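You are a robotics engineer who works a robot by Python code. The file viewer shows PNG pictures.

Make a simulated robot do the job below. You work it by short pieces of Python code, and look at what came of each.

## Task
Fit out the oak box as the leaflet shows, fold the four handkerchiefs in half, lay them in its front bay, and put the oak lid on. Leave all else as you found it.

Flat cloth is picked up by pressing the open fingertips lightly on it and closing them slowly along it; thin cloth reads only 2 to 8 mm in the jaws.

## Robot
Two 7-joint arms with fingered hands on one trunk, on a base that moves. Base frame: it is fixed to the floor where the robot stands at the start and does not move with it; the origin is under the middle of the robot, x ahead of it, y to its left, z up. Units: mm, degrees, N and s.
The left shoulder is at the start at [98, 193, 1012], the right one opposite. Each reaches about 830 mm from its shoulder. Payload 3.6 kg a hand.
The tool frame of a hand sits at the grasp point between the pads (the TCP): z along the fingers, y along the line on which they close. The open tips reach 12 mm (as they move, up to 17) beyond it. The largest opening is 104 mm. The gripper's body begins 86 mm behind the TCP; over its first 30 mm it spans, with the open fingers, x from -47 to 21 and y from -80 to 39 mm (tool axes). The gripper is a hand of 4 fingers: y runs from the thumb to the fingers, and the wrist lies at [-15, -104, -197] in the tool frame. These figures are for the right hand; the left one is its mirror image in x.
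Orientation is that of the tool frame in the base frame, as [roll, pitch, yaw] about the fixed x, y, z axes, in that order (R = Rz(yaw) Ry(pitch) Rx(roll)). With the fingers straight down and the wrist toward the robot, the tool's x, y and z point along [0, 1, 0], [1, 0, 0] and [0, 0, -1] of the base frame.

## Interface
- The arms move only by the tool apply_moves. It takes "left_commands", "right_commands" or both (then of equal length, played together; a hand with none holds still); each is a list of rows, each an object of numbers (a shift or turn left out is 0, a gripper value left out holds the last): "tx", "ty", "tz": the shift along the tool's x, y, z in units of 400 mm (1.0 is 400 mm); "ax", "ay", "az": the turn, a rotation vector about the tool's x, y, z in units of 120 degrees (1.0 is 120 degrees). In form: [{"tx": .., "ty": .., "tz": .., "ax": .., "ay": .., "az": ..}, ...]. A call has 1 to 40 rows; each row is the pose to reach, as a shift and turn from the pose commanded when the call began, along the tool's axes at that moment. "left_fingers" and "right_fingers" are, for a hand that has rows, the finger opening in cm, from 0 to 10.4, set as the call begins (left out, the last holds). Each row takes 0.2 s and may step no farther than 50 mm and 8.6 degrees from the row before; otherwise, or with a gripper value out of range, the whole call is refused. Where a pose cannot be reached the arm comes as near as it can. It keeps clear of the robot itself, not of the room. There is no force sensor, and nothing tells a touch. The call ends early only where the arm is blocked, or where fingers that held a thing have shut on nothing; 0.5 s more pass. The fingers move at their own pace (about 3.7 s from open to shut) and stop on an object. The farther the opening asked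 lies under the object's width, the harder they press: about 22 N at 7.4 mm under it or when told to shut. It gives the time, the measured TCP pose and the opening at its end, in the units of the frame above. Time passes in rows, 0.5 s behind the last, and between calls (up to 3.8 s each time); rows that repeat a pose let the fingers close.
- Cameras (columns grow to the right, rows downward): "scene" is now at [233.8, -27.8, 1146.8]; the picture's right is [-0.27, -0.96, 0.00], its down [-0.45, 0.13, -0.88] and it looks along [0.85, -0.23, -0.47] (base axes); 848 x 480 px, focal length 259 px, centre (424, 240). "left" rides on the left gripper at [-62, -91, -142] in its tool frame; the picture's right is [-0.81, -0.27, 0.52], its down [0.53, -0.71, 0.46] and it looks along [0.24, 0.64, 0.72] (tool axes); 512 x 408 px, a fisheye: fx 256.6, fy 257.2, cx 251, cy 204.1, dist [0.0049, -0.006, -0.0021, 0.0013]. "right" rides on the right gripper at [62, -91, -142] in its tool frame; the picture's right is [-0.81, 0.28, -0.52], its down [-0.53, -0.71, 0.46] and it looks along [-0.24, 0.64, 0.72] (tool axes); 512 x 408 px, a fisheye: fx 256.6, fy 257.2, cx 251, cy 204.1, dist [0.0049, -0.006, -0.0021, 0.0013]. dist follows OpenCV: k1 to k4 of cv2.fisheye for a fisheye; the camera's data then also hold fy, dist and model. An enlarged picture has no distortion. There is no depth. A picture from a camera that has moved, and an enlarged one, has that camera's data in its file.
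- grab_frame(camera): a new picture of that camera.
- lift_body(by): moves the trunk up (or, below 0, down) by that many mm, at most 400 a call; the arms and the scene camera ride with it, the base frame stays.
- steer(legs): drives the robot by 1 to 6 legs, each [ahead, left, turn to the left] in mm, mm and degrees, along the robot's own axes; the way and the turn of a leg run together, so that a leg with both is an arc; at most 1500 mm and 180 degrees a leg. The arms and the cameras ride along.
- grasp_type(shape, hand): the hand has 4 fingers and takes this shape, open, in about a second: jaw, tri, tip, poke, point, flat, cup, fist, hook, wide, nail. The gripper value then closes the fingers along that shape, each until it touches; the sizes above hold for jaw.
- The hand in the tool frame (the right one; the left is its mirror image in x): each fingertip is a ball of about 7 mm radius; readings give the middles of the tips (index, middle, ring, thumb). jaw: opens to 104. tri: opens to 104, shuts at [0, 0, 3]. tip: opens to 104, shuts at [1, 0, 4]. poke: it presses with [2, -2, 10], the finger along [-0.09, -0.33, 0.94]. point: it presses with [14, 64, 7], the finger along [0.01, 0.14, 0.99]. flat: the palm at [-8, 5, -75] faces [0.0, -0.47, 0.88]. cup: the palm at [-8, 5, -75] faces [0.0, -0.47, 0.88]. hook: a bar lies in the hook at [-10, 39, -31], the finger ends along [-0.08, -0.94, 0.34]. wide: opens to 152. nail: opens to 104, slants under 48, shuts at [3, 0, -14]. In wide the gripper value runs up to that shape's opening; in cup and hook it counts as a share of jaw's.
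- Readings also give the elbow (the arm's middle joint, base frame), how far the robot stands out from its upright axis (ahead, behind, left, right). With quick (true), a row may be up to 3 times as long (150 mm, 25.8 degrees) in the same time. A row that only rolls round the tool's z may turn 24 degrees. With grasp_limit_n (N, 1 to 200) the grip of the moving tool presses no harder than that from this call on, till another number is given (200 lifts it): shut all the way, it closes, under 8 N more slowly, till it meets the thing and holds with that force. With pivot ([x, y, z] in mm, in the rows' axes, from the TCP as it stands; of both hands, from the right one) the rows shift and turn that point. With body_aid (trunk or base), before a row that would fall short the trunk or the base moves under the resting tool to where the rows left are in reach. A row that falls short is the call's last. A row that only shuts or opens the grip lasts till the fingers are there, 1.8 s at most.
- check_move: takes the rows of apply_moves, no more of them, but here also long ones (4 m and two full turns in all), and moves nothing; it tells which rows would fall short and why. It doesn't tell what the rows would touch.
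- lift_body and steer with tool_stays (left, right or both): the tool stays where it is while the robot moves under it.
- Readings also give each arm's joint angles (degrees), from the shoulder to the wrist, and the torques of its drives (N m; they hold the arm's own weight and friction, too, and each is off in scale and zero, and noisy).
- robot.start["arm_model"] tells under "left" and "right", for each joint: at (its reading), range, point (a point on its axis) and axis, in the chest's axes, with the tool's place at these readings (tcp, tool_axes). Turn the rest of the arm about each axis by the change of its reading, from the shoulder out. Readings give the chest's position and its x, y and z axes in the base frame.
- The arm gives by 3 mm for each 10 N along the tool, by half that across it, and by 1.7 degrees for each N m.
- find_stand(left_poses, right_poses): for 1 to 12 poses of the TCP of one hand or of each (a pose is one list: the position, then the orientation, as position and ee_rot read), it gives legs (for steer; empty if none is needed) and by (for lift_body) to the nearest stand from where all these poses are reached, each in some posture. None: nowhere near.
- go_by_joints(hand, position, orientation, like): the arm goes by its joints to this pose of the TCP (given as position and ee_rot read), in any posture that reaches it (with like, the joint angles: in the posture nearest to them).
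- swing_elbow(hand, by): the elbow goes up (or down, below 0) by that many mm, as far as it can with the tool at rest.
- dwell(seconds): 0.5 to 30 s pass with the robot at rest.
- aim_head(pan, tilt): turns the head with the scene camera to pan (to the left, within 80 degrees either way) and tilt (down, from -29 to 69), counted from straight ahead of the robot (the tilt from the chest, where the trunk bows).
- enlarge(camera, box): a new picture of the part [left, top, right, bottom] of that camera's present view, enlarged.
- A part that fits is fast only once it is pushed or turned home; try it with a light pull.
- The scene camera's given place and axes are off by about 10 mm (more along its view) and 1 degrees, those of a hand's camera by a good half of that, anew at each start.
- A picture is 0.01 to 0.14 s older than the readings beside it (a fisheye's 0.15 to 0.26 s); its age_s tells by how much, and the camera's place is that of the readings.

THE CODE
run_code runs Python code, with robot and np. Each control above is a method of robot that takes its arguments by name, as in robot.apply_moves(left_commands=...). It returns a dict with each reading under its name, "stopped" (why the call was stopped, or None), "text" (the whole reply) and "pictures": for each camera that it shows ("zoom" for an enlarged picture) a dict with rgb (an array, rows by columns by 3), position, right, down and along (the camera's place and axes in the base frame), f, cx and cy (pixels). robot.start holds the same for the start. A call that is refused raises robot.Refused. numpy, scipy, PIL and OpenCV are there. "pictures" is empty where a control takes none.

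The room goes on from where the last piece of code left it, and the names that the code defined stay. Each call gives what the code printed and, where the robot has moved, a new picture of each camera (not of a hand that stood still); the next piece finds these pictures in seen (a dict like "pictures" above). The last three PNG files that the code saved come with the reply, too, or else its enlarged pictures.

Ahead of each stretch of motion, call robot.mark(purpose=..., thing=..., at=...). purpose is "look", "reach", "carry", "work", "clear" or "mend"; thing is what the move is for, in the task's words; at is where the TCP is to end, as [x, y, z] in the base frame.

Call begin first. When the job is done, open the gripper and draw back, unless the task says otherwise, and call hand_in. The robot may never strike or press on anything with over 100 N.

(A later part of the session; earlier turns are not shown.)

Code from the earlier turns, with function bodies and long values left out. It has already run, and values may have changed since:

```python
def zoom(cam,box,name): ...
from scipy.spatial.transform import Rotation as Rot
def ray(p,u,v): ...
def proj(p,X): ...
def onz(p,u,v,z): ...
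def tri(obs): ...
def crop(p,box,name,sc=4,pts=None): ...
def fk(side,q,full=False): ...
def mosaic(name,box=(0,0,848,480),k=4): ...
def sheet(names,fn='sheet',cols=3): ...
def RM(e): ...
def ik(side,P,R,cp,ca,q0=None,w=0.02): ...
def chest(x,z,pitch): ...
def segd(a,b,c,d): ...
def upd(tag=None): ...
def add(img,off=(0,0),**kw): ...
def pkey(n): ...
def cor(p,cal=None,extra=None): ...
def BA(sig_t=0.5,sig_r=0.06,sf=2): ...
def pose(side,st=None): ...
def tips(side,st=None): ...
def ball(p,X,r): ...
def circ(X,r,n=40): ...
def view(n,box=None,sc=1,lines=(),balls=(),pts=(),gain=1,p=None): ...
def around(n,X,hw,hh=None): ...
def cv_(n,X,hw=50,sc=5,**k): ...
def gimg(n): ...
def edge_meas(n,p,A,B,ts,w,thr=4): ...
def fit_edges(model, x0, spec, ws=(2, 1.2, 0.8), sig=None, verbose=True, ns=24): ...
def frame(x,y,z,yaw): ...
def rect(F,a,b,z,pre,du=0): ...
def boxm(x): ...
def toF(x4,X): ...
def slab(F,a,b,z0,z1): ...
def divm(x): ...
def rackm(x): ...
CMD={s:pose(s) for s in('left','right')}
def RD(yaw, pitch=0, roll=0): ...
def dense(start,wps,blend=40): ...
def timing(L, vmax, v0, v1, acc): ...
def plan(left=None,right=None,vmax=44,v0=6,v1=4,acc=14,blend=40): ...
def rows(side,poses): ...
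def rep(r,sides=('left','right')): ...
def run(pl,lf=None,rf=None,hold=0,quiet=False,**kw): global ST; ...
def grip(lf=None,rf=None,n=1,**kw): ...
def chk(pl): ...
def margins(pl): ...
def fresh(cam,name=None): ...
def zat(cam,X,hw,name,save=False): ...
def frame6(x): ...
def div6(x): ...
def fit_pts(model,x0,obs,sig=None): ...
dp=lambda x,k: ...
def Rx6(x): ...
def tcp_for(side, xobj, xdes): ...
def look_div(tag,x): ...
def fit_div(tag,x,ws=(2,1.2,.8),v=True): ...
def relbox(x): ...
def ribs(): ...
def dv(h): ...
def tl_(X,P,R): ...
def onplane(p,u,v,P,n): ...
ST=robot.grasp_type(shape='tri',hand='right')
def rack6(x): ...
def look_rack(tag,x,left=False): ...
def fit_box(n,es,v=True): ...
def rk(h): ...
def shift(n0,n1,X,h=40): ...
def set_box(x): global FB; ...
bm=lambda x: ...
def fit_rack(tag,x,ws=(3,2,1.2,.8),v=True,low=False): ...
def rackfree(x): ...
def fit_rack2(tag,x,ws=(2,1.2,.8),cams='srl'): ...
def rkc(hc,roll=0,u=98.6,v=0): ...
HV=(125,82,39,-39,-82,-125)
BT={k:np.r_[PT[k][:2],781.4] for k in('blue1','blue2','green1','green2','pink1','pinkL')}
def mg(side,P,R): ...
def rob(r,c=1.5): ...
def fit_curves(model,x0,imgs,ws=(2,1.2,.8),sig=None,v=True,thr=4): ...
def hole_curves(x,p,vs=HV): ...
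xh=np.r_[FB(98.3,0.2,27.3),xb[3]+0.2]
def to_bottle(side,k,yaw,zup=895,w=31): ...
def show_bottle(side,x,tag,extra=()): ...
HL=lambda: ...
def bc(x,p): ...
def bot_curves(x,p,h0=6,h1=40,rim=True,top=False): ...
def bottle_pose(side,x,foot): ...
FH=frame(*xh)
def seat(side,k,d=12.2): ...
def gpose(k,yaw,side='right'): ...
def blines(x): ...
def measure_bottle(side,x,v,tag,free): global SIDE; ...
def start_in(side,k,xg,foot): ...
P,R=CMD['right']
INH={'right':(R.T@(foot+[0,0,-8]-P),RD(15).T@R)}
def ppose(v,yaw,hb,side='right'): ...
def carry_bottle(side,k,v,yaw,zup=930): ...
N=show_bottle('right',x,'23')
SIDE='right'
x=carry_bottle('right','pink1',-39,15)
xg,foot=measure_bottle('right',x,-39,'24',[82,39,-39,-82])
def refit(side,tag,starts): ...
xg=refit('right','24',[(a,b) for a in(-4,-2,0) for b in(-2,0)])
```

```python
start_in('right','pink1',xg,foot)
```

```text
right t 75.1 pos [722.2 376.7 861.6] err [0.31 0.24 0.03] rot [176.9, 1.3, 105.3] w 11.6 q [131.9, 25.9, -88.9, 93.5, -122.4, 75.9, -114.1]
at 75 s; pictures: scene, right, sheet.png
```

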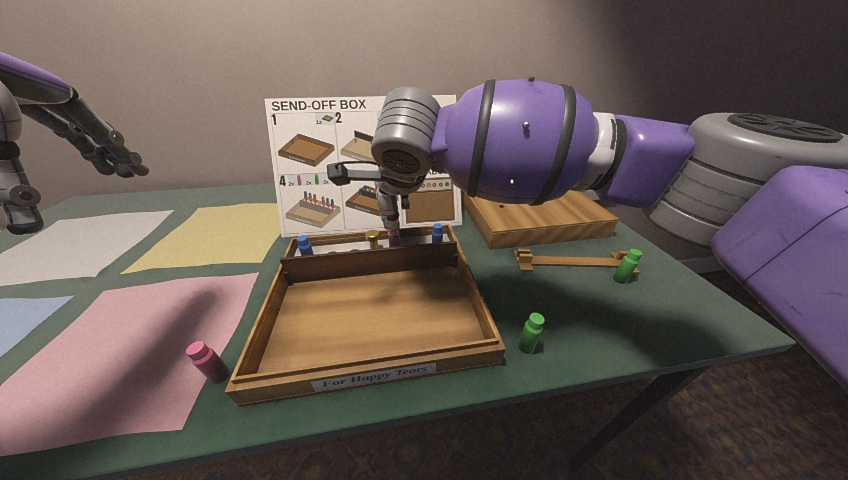

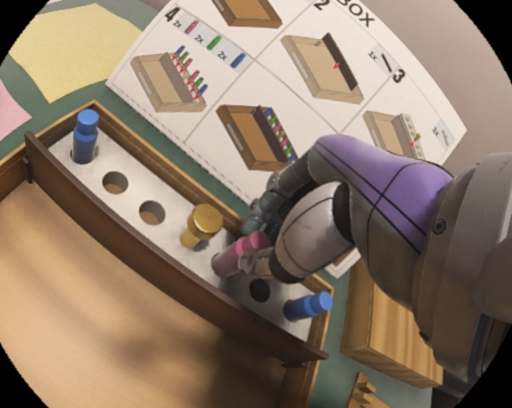

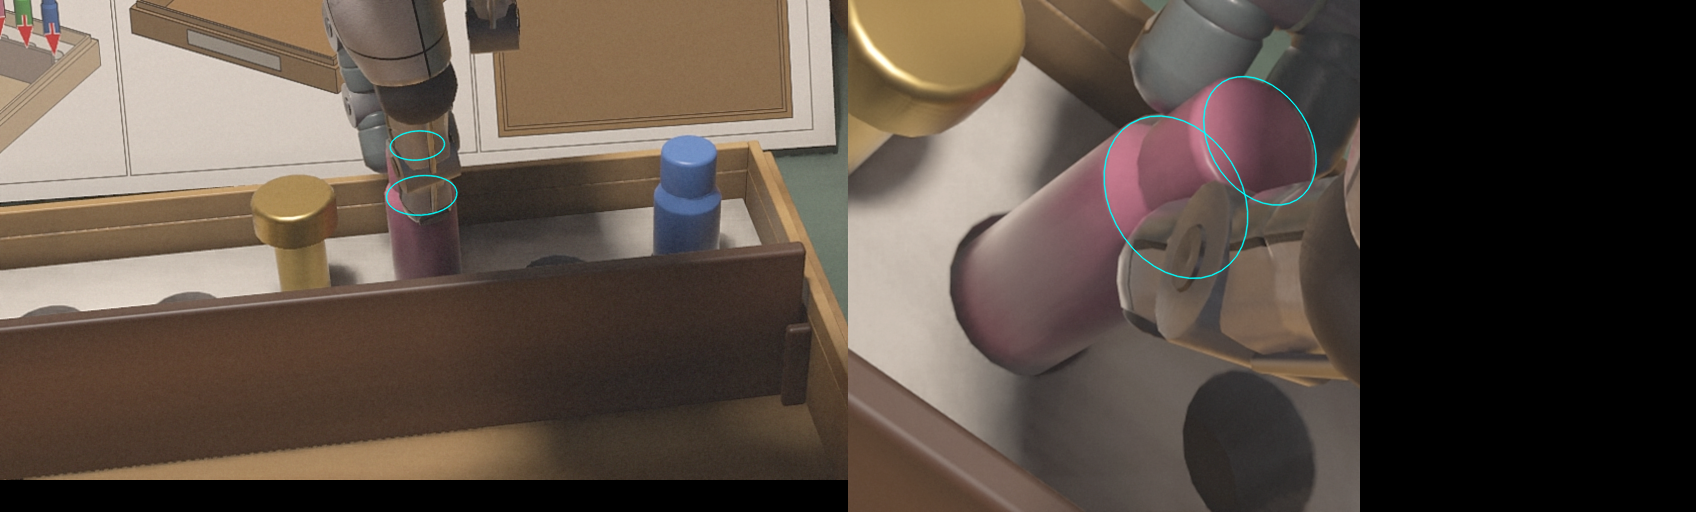

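```python
def measure_bottle(side,x,v,tag,free):
    global SIDE
    SIDE=side
    N=show_bottle(side,x,tag)
    near=[a for a in sorted([a for a in free if a!=v],key=lambda a:abs(a-v))[:2] if abs(a-v)<170]
    H=[]
    for a in near:zat(side,frame(*xh)(0,a,0),30,f'h{a}_'+tag);H.append(f'h{a}_'+tag)
    xq=xh
    if H:xq=fit_curves(lambda x,p:hole_curves(x,p,near),xh,H,ws=(3,2,1.2,.8),sig=[3,3,.02,.02]);print('hand sees rack',toF(xh,xq[:3]))
    xg=refit(side,tag,[(a,b) for a in(-4,-1,2,5) for b in(-1.5,1.5)]);print(toF(xh,xg[:3]),xg[3:])
    sheet([view(n,lines=blines(xg)+[circ(frame(*xq)(0,a,0),12.2) for a in HV],gain=1.3) for n in N+H],cols=2)
    return xg,frame(*xq)(0,v,0)
seat('right','pink1',11.6)
to_bottle('right','green2',-3,zup=898,w=30)
x=np.r_[BT['green2'],0,0];N=show_bottle('right',x,'25')
xg=fit_curves(bc,x,N,ws=(2.5,1.5,1),sig=[5,5,.3,.3,.3]);print(xg-x)
assert np.linalg.norm((xg-x)[:2])<2.5
x=carry_bottle('right','green2',-82,13,zup=934)
xg,foot=measure_bottle('right',x,-82,'26',[82,39,-82])
```

```text
right t 76.0 pos [722.1 377.  850.6] err [0.21 0.54 0.63] rot [176.9, 1.2, 105.2] w 11.6 q [130.8, 26.0, -89.5, 93.8, -123.6, 75.2, -113.3]
right t 77.3 pos [722.1 376.9 849.8] err [ 0.21  0.44 -0.17] rot [176.9, 1.2, 105.2] w 29.9 q [130.8, 26.0, -89.5, 93.8, -123.6, 75.2, -113.3]
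right [38, 36, 35, 35, 35, 34, 31, 30, 29, 29, 30, 32, 30, 30, 31, 32] [ 131.   90.  -89.  112. -111.   65. -140.]
right t 80.9 pos [666.2 -44.3 842.7] err [ 0.24 -0.39 -0.1 ] rot [-180.0, 0.2, 86.9] w 30.3 q [129.2, 89.6, -86.9, 112.1, -111.1, 65.2, -140.0]
sb25:l n16 0.35/0.10 | sb25:r n16 0.15/0.04 | hb25:l n16 -0.25/0.00 | hb25:r n8 -0.38/0.06 | hb25:rim n12 -0.77/0.09 | hb25:top n14 0.06/0.11
[ 0.55 -1.12 -0.29  0.82 -0.44]
right t 82.6 pos [666.2 -43.9 843.1] err [0.24 0.01 0.3 ] rot [179.9, 0.2, 87.0] w 11.6 q [129.3, 89.5, -86.9, 112.2, -111.1, 65.3, -140.0]
right [31, 30, 28, 29, 32, 32, 32, 32, 32, 32, 32, 33, 34, 36, 37, 38] [ 132.   32.  -87.   97. -123.   77. -115.]
right t 86.3 pos [729.5 336.9 875.1] err [-0.08  0.25  0.22] rot [175.7, 0.8, 102.9] w 10.9 q [133.0, 32.2, -88.3, 97.5, -122.2, 76.2, -114.3]
h39_26:39 n28 -0.04/0.15 | h39_26:82 n10 0.10/0.06 | h82_26:39 n12 0.10/0.06 | h82_26:82 n28 -0.04/0.12
hand sees rack [-1.22  0.16  0.  ]
(-4, -1.5) 75 [  0.23 -80.98   5.51] [-0.67 -2.06] [-2.94  5.03  3.32]
(-4, 1.5) 75 [  0.23 -80.99   5.51] [-0.66 -2.05] [-2.94  5.04  3.32]
(-1, -1.5) 75 [  0.23 -80.98   5.51] [-0.66 -2.06] [-2.95  5.04  3.32]
(-1, 1.5) 75 [  0.23 -80.99   5.51] [-0.66 -2.05] [-2.94  5.04  3.32]
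(2, -1.5) 64 [ -6.13 -80.14   5.13] [ 7.9  -1.39] [-2.96  7.2   3.86]
(2, 1.5) 66 [ -6.17 -80.19   5.11] [ 8.22 -1.28] [-2.96  7.49  3.9 ]
(5, -1.5) 63 [ -6.14 -80.15   5.13] [ 7.96 -1.38] [-2.96  7.25  3.87]
(5, 1.5) 60 [ -5.76 -80.4    4.9 ] [ 5.57 -1.03] [-2.36  5.35  3.94]
[  0.23 -80.98   5.51] [-0.67 -2.06]
at 86 s; pictures: scene, right, sheet.png
```

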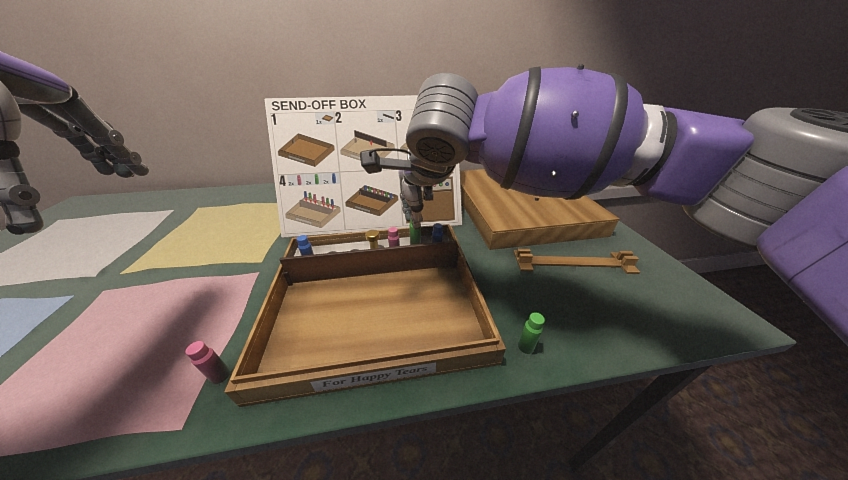

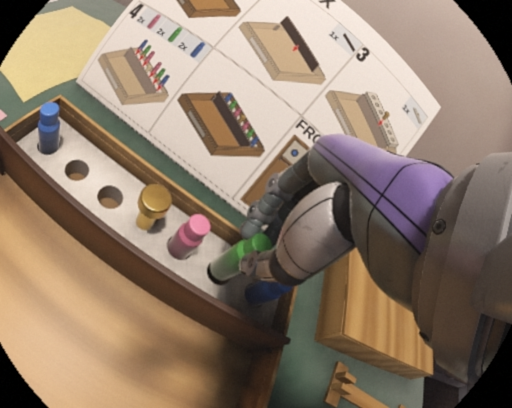

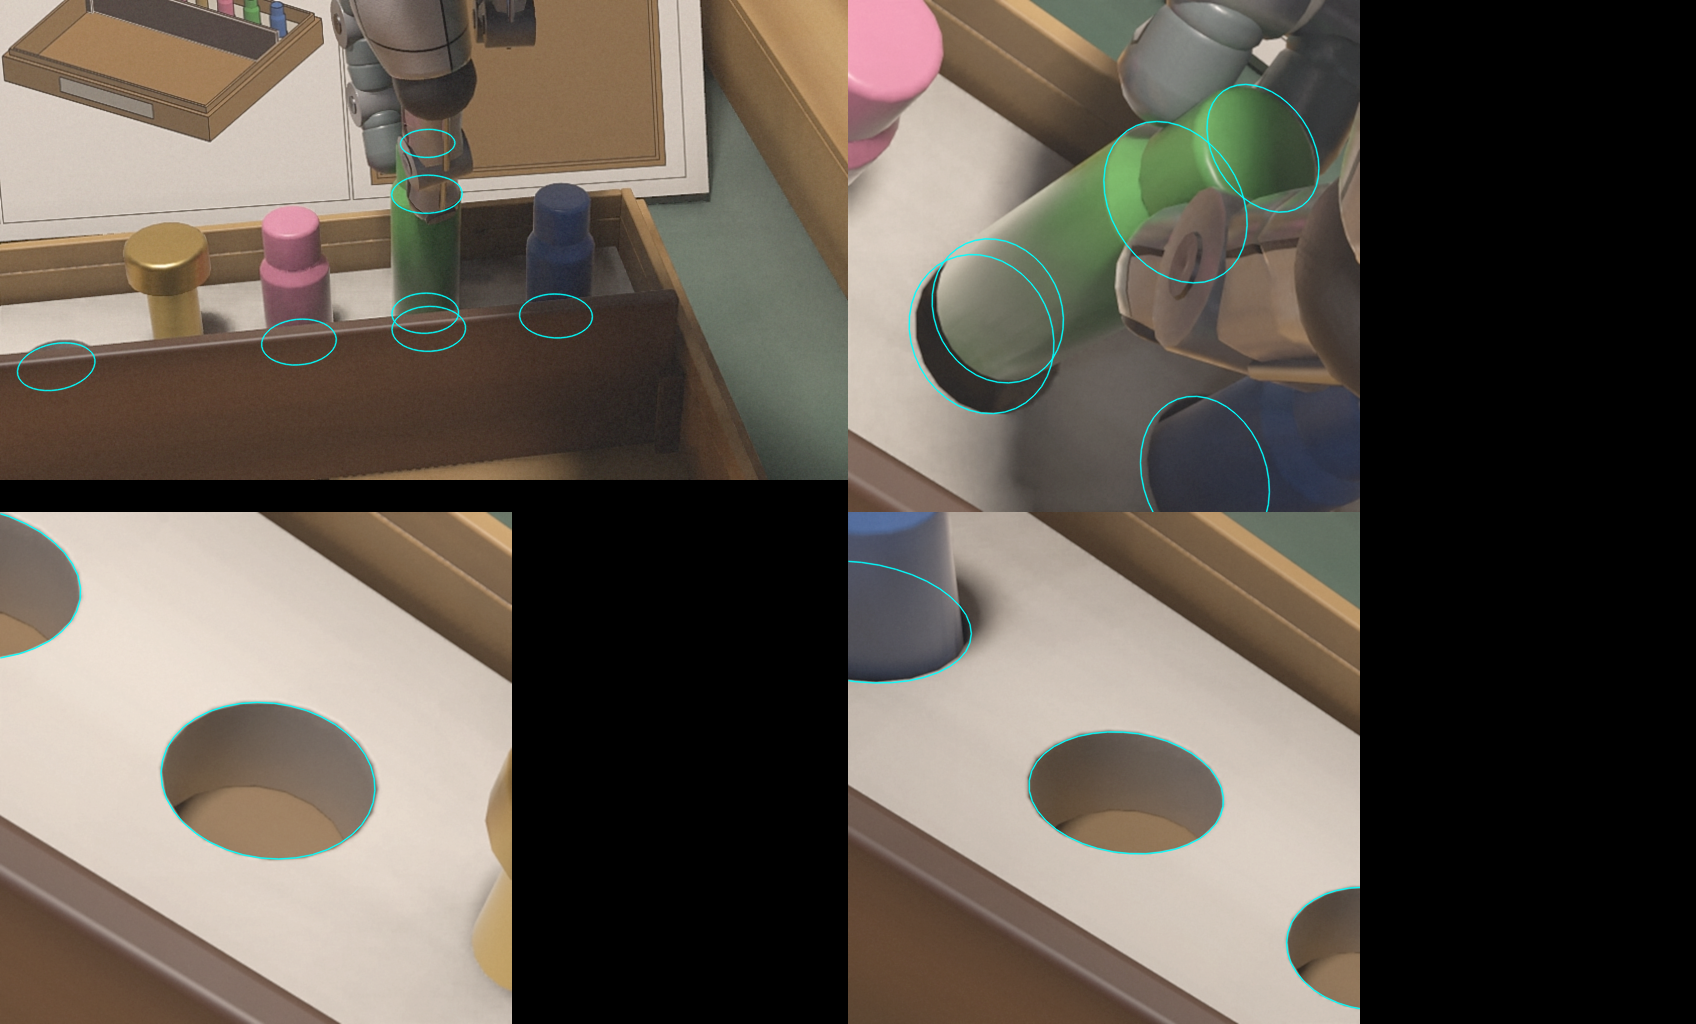

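```python
def arc(x,p):
    c=np.array(x);d=p['position']-c;d[2]=0;d/=np.linalg.norm(d);s=np.cross([0,0,1],d);t=np.linspace(-1.15,1.15,20)[:,None]
    return {'arc':(c+12.2*(np.cos(t)*d+np.sin(t)*s),-np.sin(t)*d+np.cos(t)*s)}
foot=fit_curves(arc,foot,['hb26'],ws=(1.3,1,.8),sig=[3,3,.01]);print(toF(xh,foot))
start_in('right','green2',xg,foot)
```

```text
hb26:arc n20 -0.00/0.04
[ -0.69 -82.73   0.  ]
right t 87.7 pos [730.  336.9 861.8] err [ 0.35 -0.03  0.38] rot [177.0, 3.1, 103.0] w 10.9 q [132.5, 30.7, -89.5, 96.0, -122.5, 77.1, -115.1]
at 88 s; pictures: scene, right, sheet.png
```

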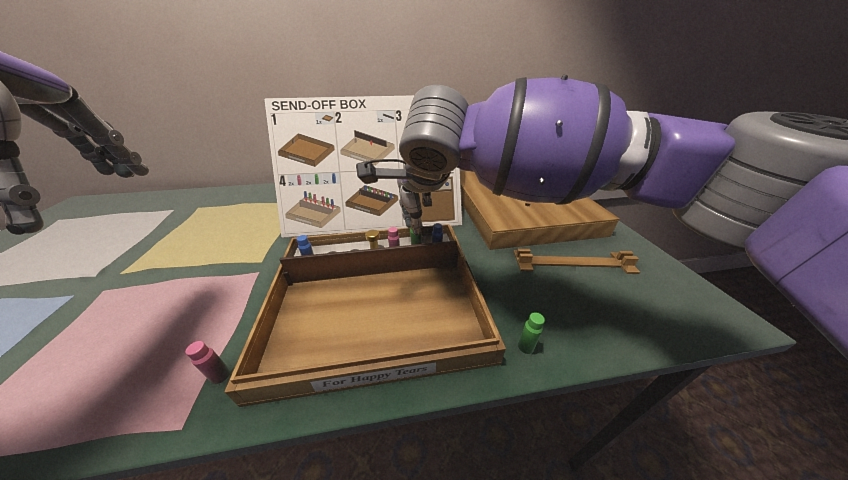

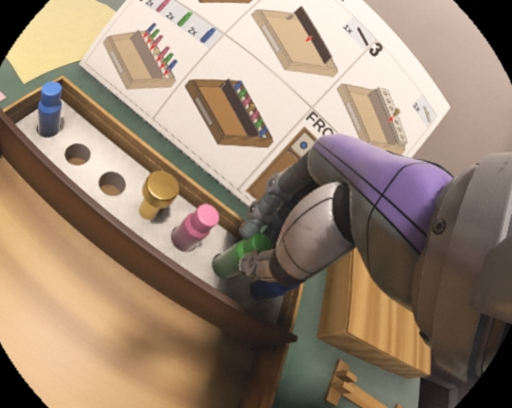

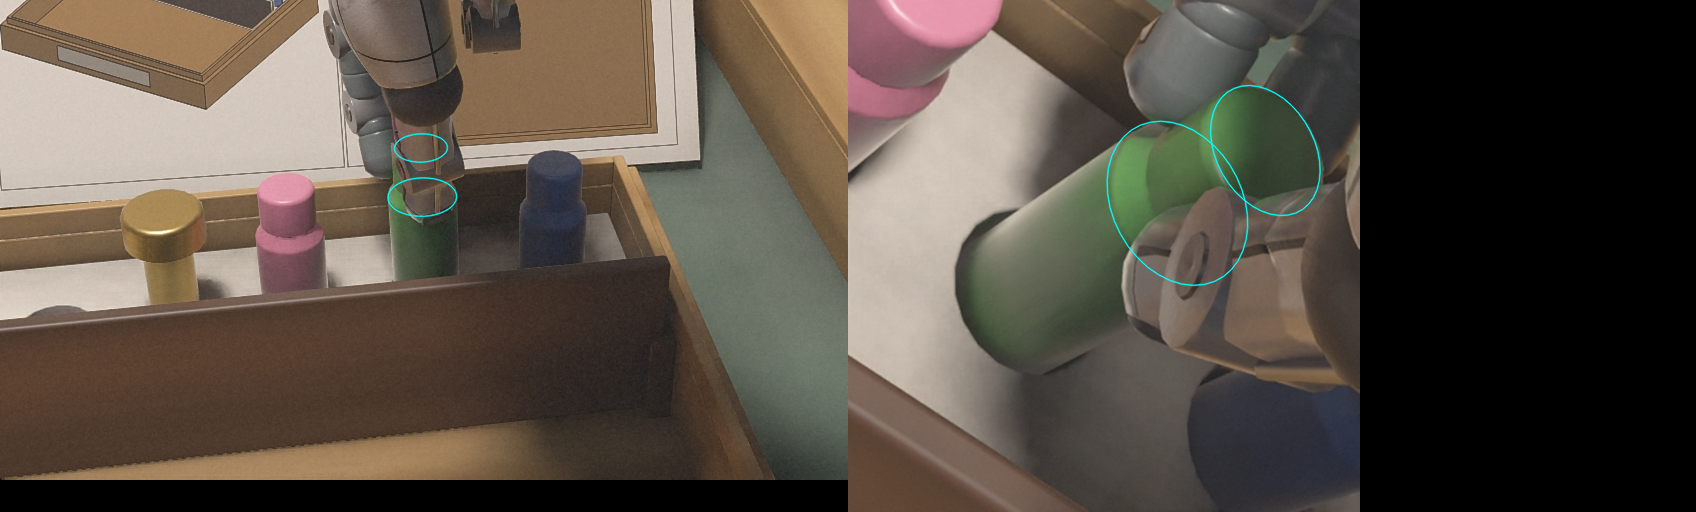

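```python
seat('right','green2',11.6)
robot.mark(purpose="reach", thing="pink bottle", at=gpose('pinkL',-30,'left')[0].tolist())
ST=robot.grasp_type(shape='tri',hand='left')
CMD['left']=pose('left');print(CMD['left'][0])
G,Rg=gpose('pinkL',-30,'left');P,R=CMD['right']
pl=plan(left=[(G+[0,0,55],Rg),(G,Rg)],right=[(P+[0,0,60],R),([640,-30,945],RD(-5))],blend=30);margins(pl);chk(pl)
run(pl,lf=30)
x=np.r_[BT['pinkL'],0,0];N=show_bottle('left',x,'27');SIDE='left'
xg=fit_curves(bc,x,N,ws=(2.5,1.5,1),sig=[5,5,.3,.1,.1]);print(xg-x)
sheet([view(n,lines=blines(x),balls=[(t,6.5) for t in tips('left')],gain=1.3) for n in N],cols=2)
```

```text
right t 88.6 pos [729.9 337.  850.6] err [0.25 0.07 0.78] rot [176.9, 3.1, 103.0] w 11.2 q [131.4, 30.8, -90.0, 96.3, -123.8, 76.3, -114.3]
right t 90.0 pos [729.8 337.  849.6] err [ 0.15  0.07 -0.22] rot [177.0, 3.1, 103.0] w 29.6 q [131.3, 30.8, -90.1, 96.3, -123.8, 76.3, -114.3]
[ 551.   642.  1019.9]
left [18, 20, 23, 25, 23, 21, 19, 17, 16, 15, 14, 13, 13, 13] [113.  82. -68. 131.  87. -60.  10.]
right [38, 36, 33, 33, 32, 31, 30, 28, 27, 27, 28, 28, 28, 27] [ 143.   88.  -80.  114. -104.   84. -140.]
14 rows: every row is in reach
left fingertips at the last pose, as now bent (base frame): [[535.0, 552.0, 840.0], [545.0, 566.0, 839.0], [495.0, 613.0, 894.0], [437.0, 618.0, 841.0]]
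right fingertips at the last pose, as now bent (base frame): [[662.0, -23.0, 941.0], [661.0, -41.0, 941.0], [631.0, -54.0, 1001.0], [617.0, -28.0, 942.0]]
left t 94.2 pos [488.9 587.7 842.7] err [-0.33 -0.41 -0.1 ] rot [180.0, -0.2, 60.1] w 29.9 q [109.0, 82.0, -64.5, 131.6, 86.5, -60.7, 10.5]
right t 94.2 pos [640.2 -29.6 945.5] err [0.2 0.4 0.5] rot [-179.8, 0.0, 85.0] w 29.6 q [139.3, 87.3, -77.0, 114.1, -103.4, 84.8, -139.7]
sb27:l n14 0.02/0.03 | sb27:r n15 -0.04/0.03 | hb27:l n10 -0.10/0.06 | hb27:r n16 0.01/0.01 | hb27:rim n14 -0.03/0.05 | hb27:top n9 0.96/0.10
[-0.38 -0.14  0.74  0.04  0.08]
at 94 s; pictures: scene, right, left, sheet.png
```

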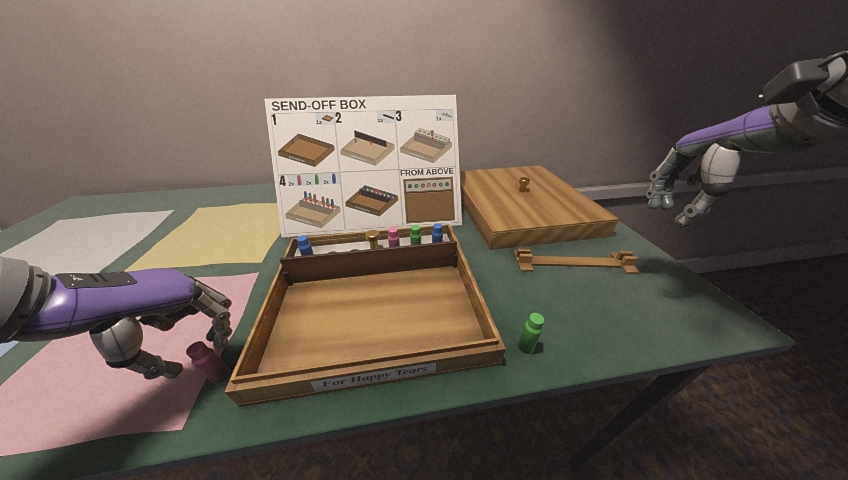

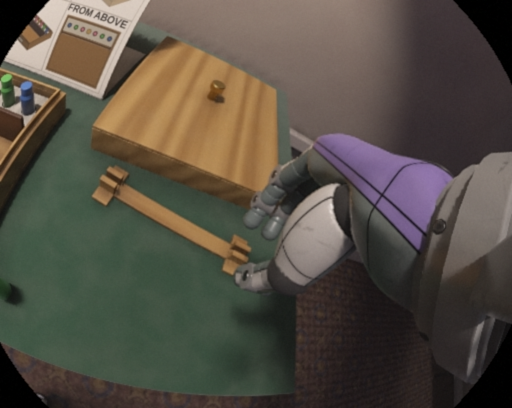

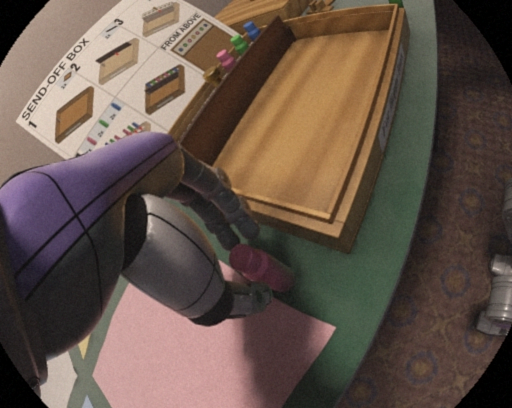

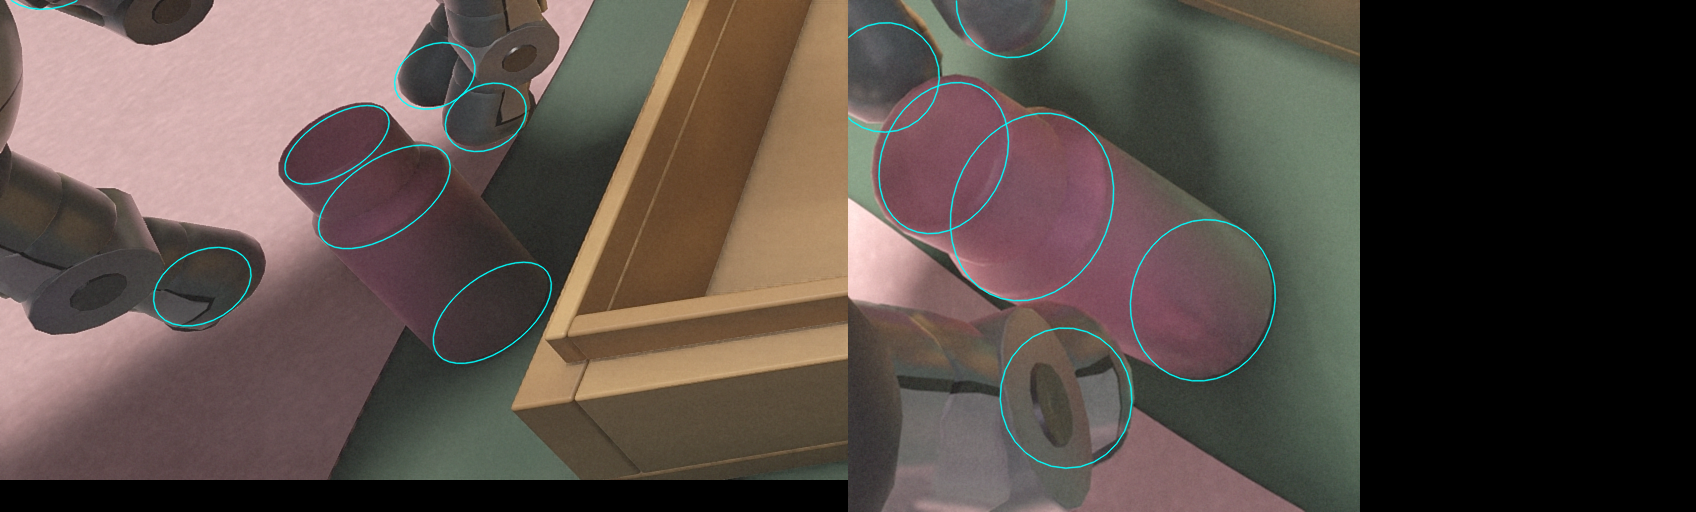

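```python
def bot_curves(x,p,h0=6,h1=40,rim=True,top=False):
    c=np.array(x[:3]);a=np.array([x[3]/58,x[4]/58,1]);a/=np.linalg.norm(a)
    d=p['position']-c;d-=a*(d@a);L=np.linalg.norm(d);d/=L;s=np.cross(a,d);M={};r=11.0;k=r/L
    hh=np.linspace(h0,h1,16)[:,None]
    for nm,sg in(('l',-1),('r',1)):M[nm]=(c+a*hh+r*(k*d+sg*np.sqrt(1-k*k)*s),np.tile(a,(16,1)))
    t=np.linspace(-1.2,1.2,14)[:,None]
    if rim:M['rim']=(c+a*0.6+10.65*(np.cos(t)*d+np.sin(t)*s),-np.sin(t)*d+np.cos(t)*s)
    if top:M['top']=(c+a*65.2+8.8*(-np.cos(t)*d+np.sin(t)*s),np.sin(t)*d+np.cos(t)*s)
    return M
INH['left']=(np.array([0.5,1.5,61.4]),Rot.from_euler('x',-2.5,degrees=True).as_matrix())
print(INH['left'][1],INH['right'][1])
x=carry_bottle('left','pinkL',39,0)
xg,foot=measure_bottle('left',x,39,'28',[82,39])
foot2=fit_curves(arc,foot,['hb28'],ws=(1.3,1,.8),sig=[3,3,.01]);print(toF(xh,foot),toF(xh,foot2))
```

```text
[[ 1.   -0.    0.  ]
 [ 0.    1.    0.04]
 [-0.   -0.04  1.  ]] [[ 1.    0.   -0.02]
 [ 0.    1.    0.07]
 [ 0.02 -0.07  1.  ]]
left t 95.9 pos [488.9 587.7 843.3] err [-0.33 -0.41  0.5 ] rot [180.0, -0.2, 60.1] w 9.2 q [109.1, 82.0, -64.5, 131.6, 86.5, -60.8, 10.5]
left [13, 14, 16, 18, 22, 26, 32, 32, 31, 32, 34, 35, 36] [123.  30. -74.  94.  56. -79.  52.]
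left t 99.0 pos [711.2 454.1 875.1] err [ 0.06 -0.02  0.13] rot [177.4, 0.1, 90.1] w 10.5 q [124.2, 30.1, -75.7, 94.1, 56.8, -78.5, 53.0]
h82_28:82 n28 -0.05/0.05
hand sees rack [-0.62  0.08  0.  ]
(-4, -1.5) 86 [-1.64 35.66  5.7 ] [-0.48  3.07] [1.01 3.58 2.86]
(-4, 1.5) 86 [-1.65 35.65  5.7 ] [-0.48  3.07] [1.02 3.59 2.86]
(-1, -1.5) 86 [-1.65 35.66  5.7 ] [-0.47  3.07] [1.01 3.59 2.86]
(-1, 1.5) 86 [-1.65 35.65  5.7 ] [-0.47  3.07] [1.02 3.59 2.86]
(2, -1.5) 24 [-3.57 40.12  5.1 ] [ 2.4 -0.4] [1.65 3.82 3.47]
(2, 1.5) 76 [-2.94 35.07  5.19] [1.21 4.23] [1.38 4.06 3.4 ]
(5, -1.5) 22 [-5.58 39.97  5.16] [4.42 0.11] [1.69 3.88 3.42]
(5, 1.5) 57 [-4.61 35.32  5.5 ] [3.12 3.69] [0.84 4.3  3.1 ]
[-1.64 35.66  5.7 ] [-0.48  3.07]
hb28:arc n20 -0.02/0.06
[-0.62 39.08  0.  ] [-0.52 38.95  0.  ]
at 99 s; pictures: scene, left, sheet.png
```

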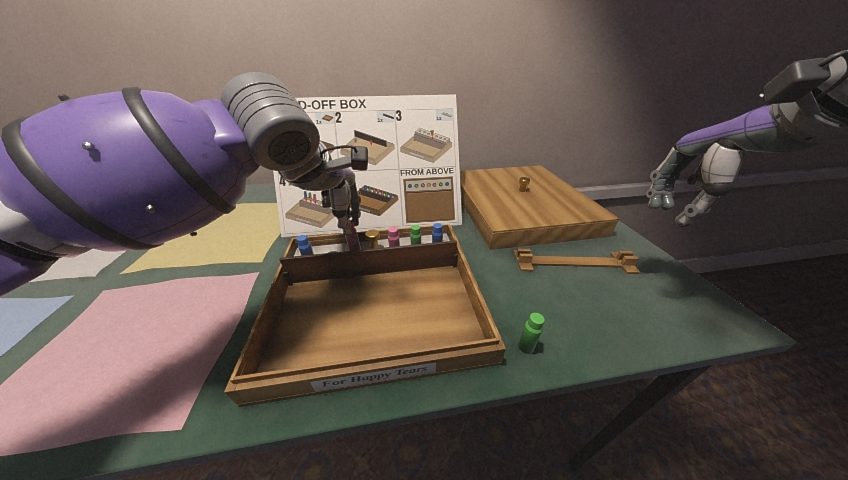

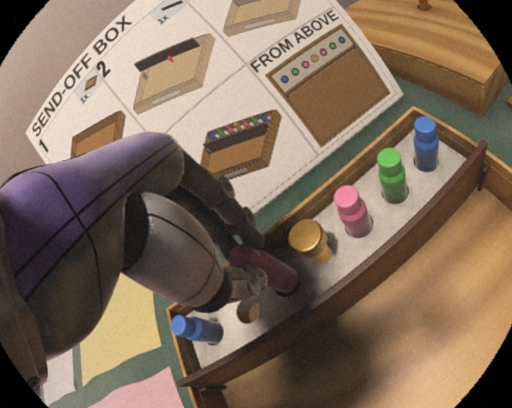

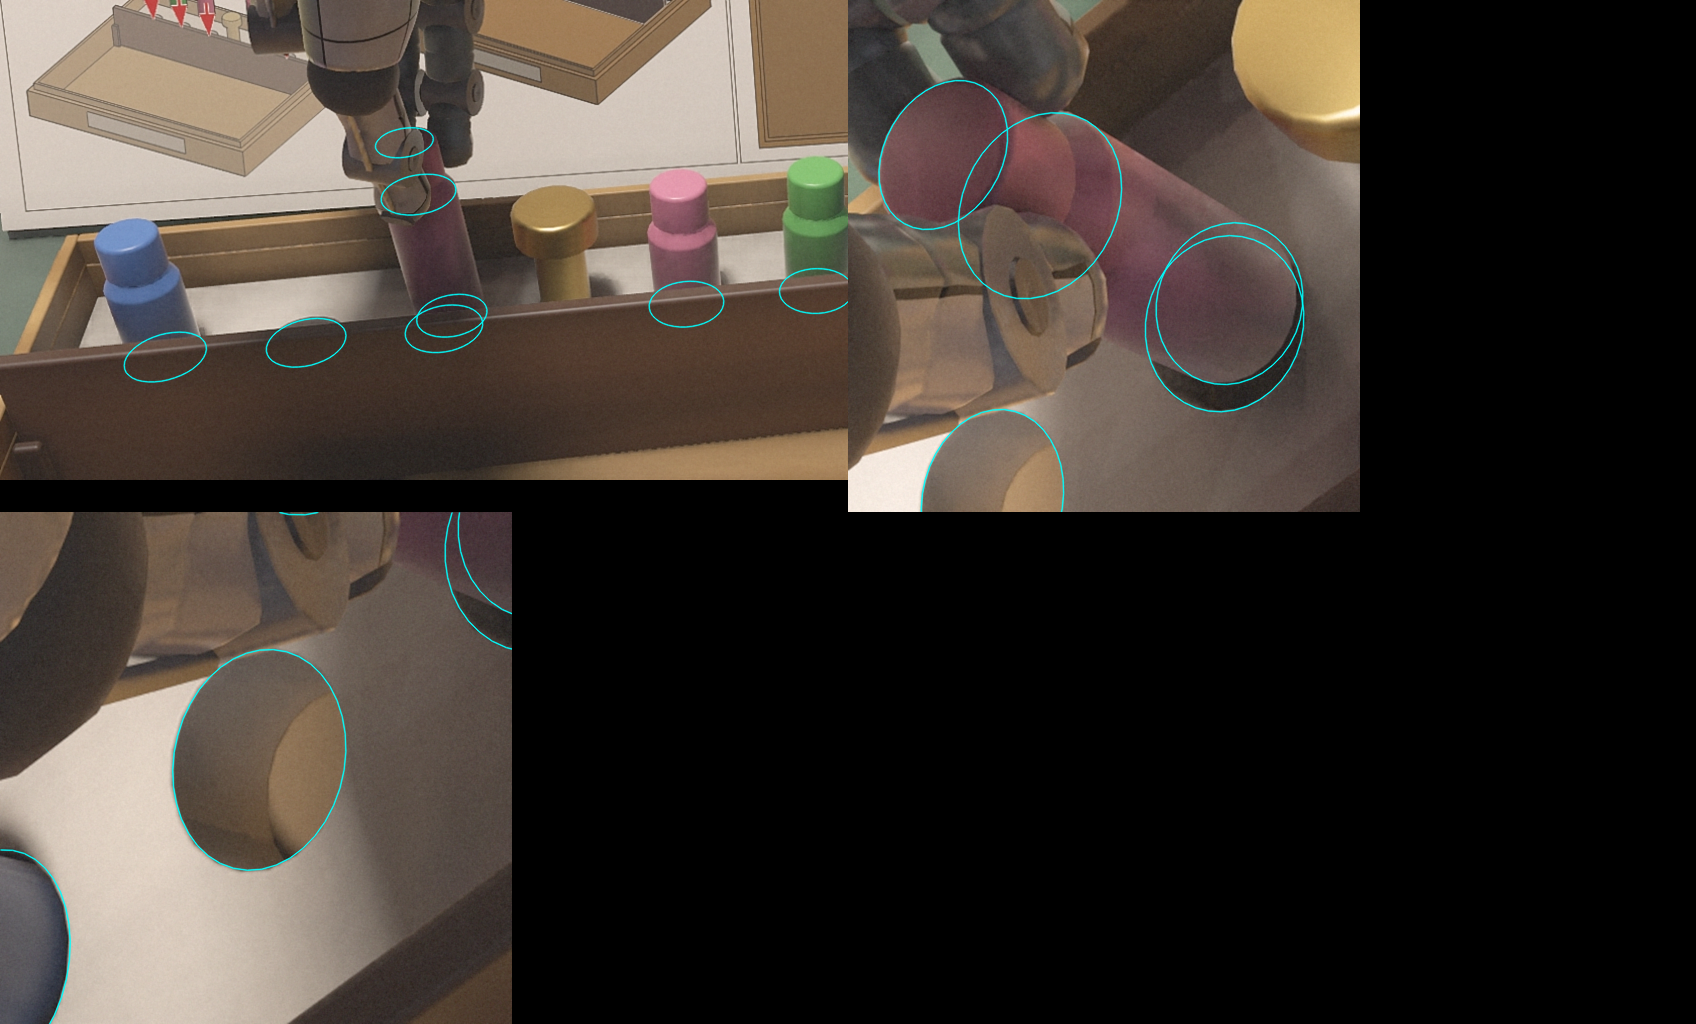

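```python
start_in('left','pinkL',xg,foot2)
G,Rg=gpose('green1',-25,'left');P,R=CMD['left']
pl=plan(left=[(np.r_[P[:2],898],R),(np.r_[G[:2],898],Rg),(G,Rg)],blend=30);margins(pl);print(robot.check_move(left_commands=rows('left',pl['left']))['text'])
```

```text
left t 100.6 pos [712.2 454.4 861.4] err [-0.03  0.05  0.07] rot [178.0, -3.0, 90.1] w 10.5 q [123.8, 28.7, -77.3, 93.5, 54.7, -79.7, 52.8]
left [34, 32, 31, 29, 27, 26, 25, 24, 24, 22, 21, 22, 22] [124.  -1. -82. 109.  54. -88.  73.]
every row is in reach
left fingertips at the last pose, as now bent (base frame): [[538.0, 161.0, 839.0], [546.0, 176.0, 839.0], [537.0, 198.0, 909.0], [519.0, 179.0, 840.0]]
at 101 s; pictures: scene, left, sheet.png
```

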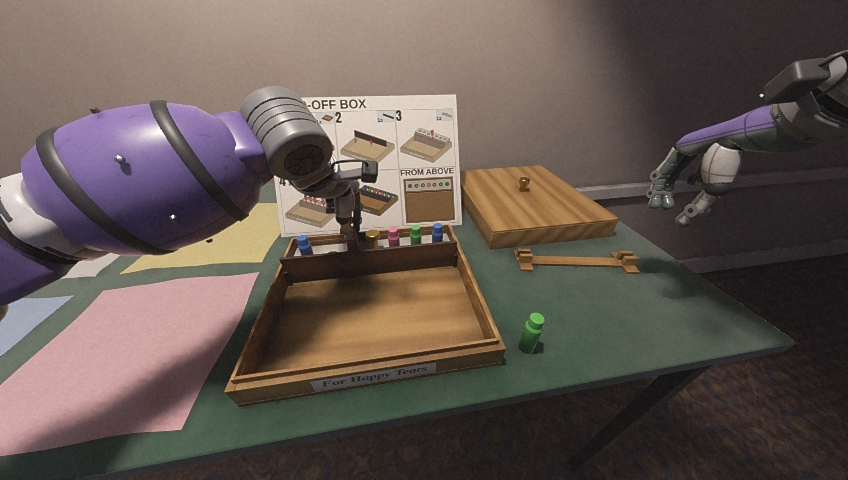

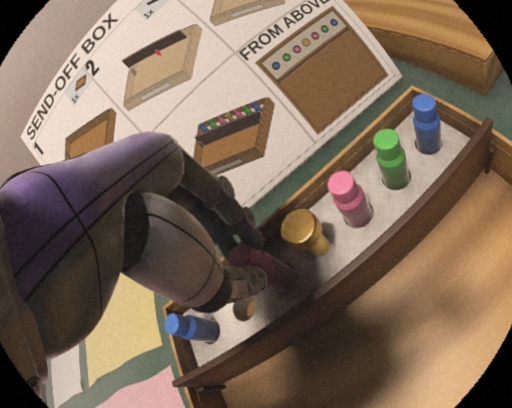

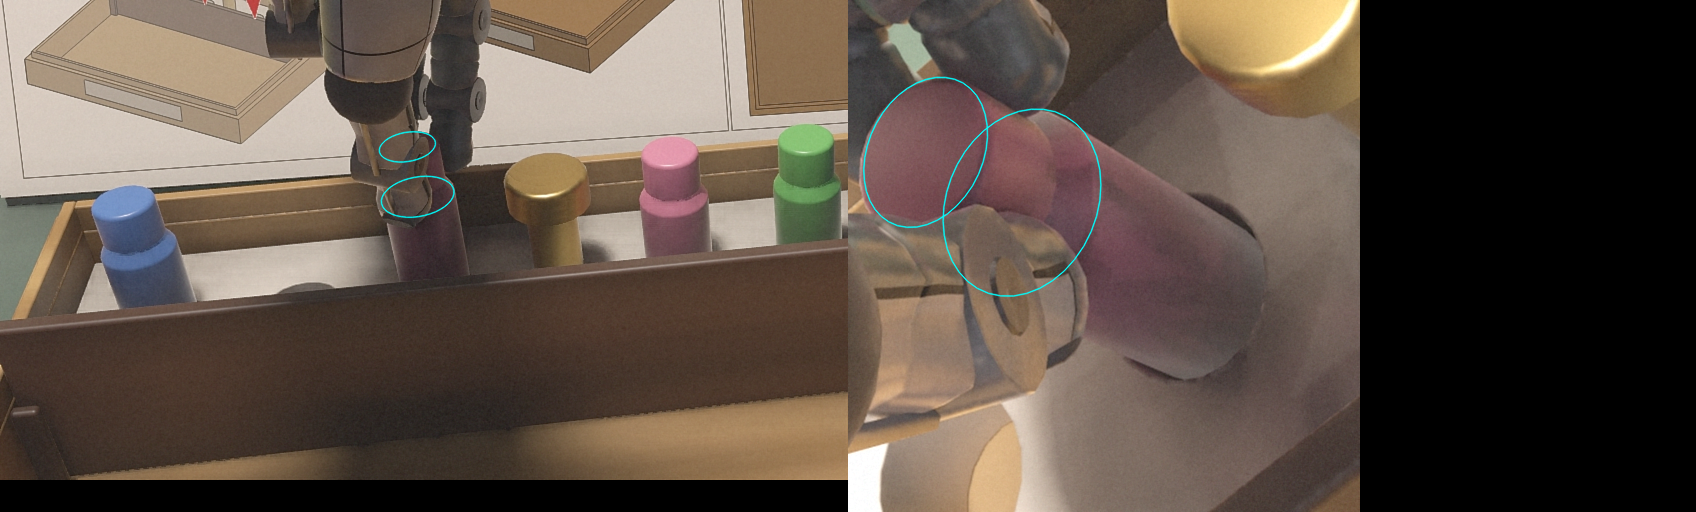

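```python
seat('left','pinkL',11.4)
def to_bottle(side,k,yaw,zup=898,w=30):
    P,R=CMD[side];G,Rg=gpose(k,yaw,side)
    pl=plan(**{side:[(np.r_[P[:2],zup],R),(np.r_[G[:2],zup],Rg),(G,Rg)]},blend=30)
    robot.mark(purpose="reach", thing=k[:-1]+" bottle", at=G.tolist())
    run(pl,**{side[0]+'f':w})
to_bottle('left','green1',-25)
x=np.r_[BT['green1'],0,0];N=show_bottle('left',x,'29')
xg=fit_curves(bc,x,N[1:],ws=(2.5,1.5,1),sig=[5,5,.1,.1,.1]);print(xg-x)
assert np.linalg.norm((xg-x)[:2])<2.5
x=carry_bottle('left','green1',82,3,zup=934)
xg,foot=measure_bottle('left',x,82,'30',[82])
foot2=fit_curves(arc,FH(-.5,82,0),['hb30'],ws=(1.5,1,.8),sig=[3,3,.01]);print(toF(xh,foot2))
```

```text
left t 101.4 pos [712.5 454.5 850.8] err [0.27 0.15 0.87] rot [177.9, -3.0, 90.0] w 10.5 q [123.3, 29.1, -78.9, 93.7, 54.0, -78.1, 53.7]
left t 102.8 pos [712.2 454.4 850.1] err [-0.03  0.05  0.17] rot [178.0, -3.0, 90.0] w 29.6 q [123.3, 29.1, -78.9, 93.7, 54.1, -78.1, 53.7]
left t 105.9 pos [530.  173.8 842.9] err [-0.11 -0.05  0.1 ] rot [179.8, 0.1, 65.2] w 29.6 q [125.0, -1.0, -82.9, 109.5, 54.3, -87.2, 74.0]
hb29:l n12 -0.05/0.26 | hb29:r n16 0.02/0.01 | hb29:rim n14 -0.21/0.04 | hb29:top n14 0.28/0.10
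[0.28 0.22 0.08 0.18 0.03]
left t 107.4 pos [530.  174.  842.9] err [-0.11  0.15  0.1 ] rot [179.9, 0.1, 65.2] w 8.2 q [125.0, -1.0, -82.9, 109.5, 54.4, -87.3, 73.9]
left [22, 21, 21, 22, 22, 22, 23, 24, 25, 27, 28, 30, 32, 34, 35, 36] [123.  36. -73.  96.  57. -79.  52.]
left t 111.1 pos [704.4 496.5 875.2] err [0.13 0.16 0.23] rot [177.4, 0.2, 93.1] w 9.2 q [123.6, 35.9, -75.1, 96.5, 57.2, -78.4, 52.6]
(-4, -1.5) 84 [-2.82 79.89  6.21] [0.79 1.31] [0.16 3.42 2.45]
(-4, 1.5) 84 [-2.75 79.88  6.15] [0.77 1.35] [0.18 3.48 2.51]
(-1, -1.5) 84 [-2.8  79.9   6.15] [0.84 1.32] [0.17 3.5  2.51]
(-1, 1.5) 84 [-2.83 79.89  6.21] [0.79 1.32] [0.16 3.42 2.45]
(2, -1.5) 80 [-2.65 80.14  5.73] [1.05 1.4 ] [0.5  3.81 2.95]
(2, 1.5) 84 [-2.83 79.89  6.21] [0.8  1.33] [0.16 3.43 2.45]
(5, -1.5) 39 [-4.38 81.55  5.31] [3.22 0.87] [1.06 4.06 3.38]
(5, 1.5) 80 [-4.58 79.1   5.71] [2.96 2.75] [0.5  3.97 2.97]
[-2.82 79.89  6.21] [0.79 1.31]
hb30:arc n18 -0.00/0.03
[-0.33 82.23 -0.  ]
at 111 s; pictures: scene, left, sheet.png
```

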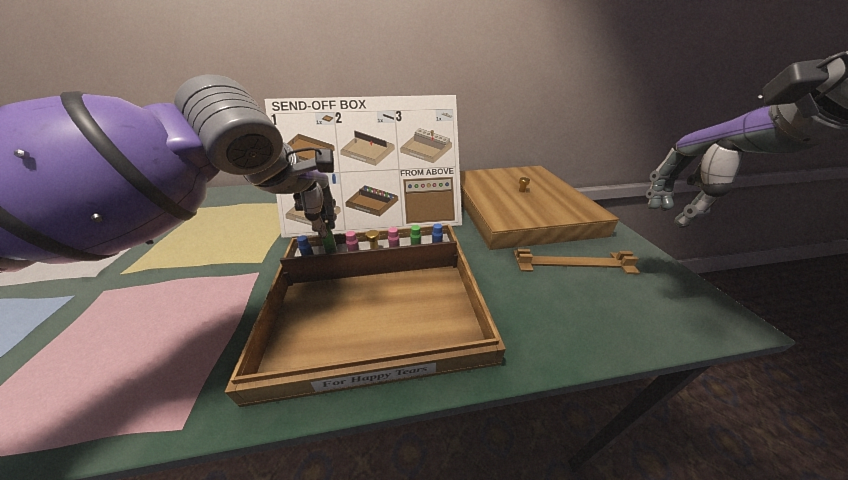

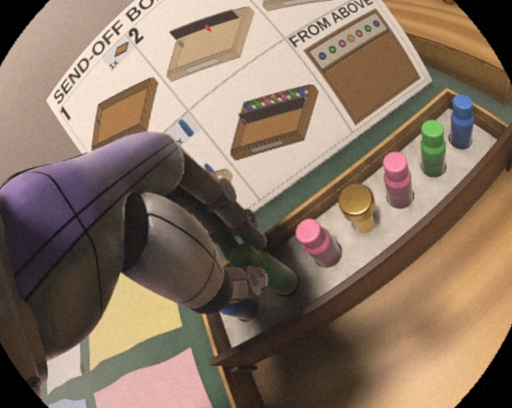

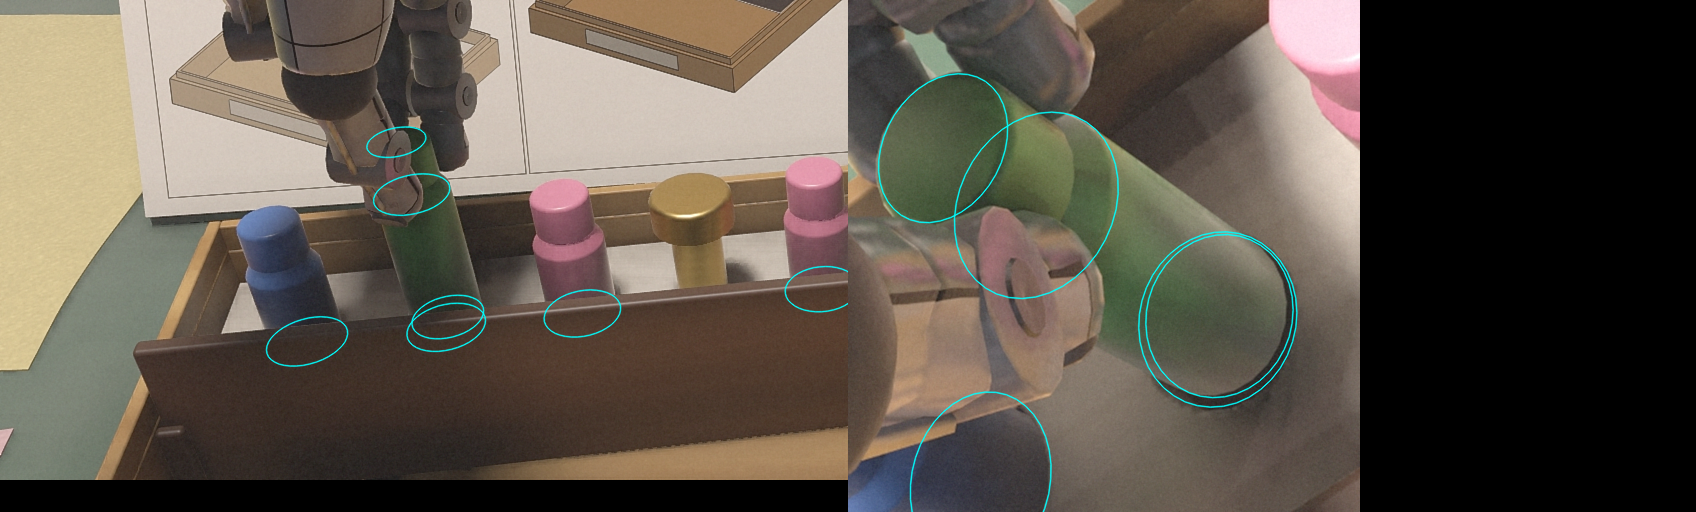

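```python
xg[:3]=FH(-2.55,80.15,5.6)
start_in('left','green1',xg,foot2)
```

```text
left t 112.3 pos [705.6 498.  861.2] err [ 0.3   0.63 -0.12] rot [176.8, -1.4, 93.1] w 9.2 q [122.4, 35.8, -76.1, 97.1, 54.6, -77.8, 53.2]
at 112 s; pictures: scene, left, sheet.png
```

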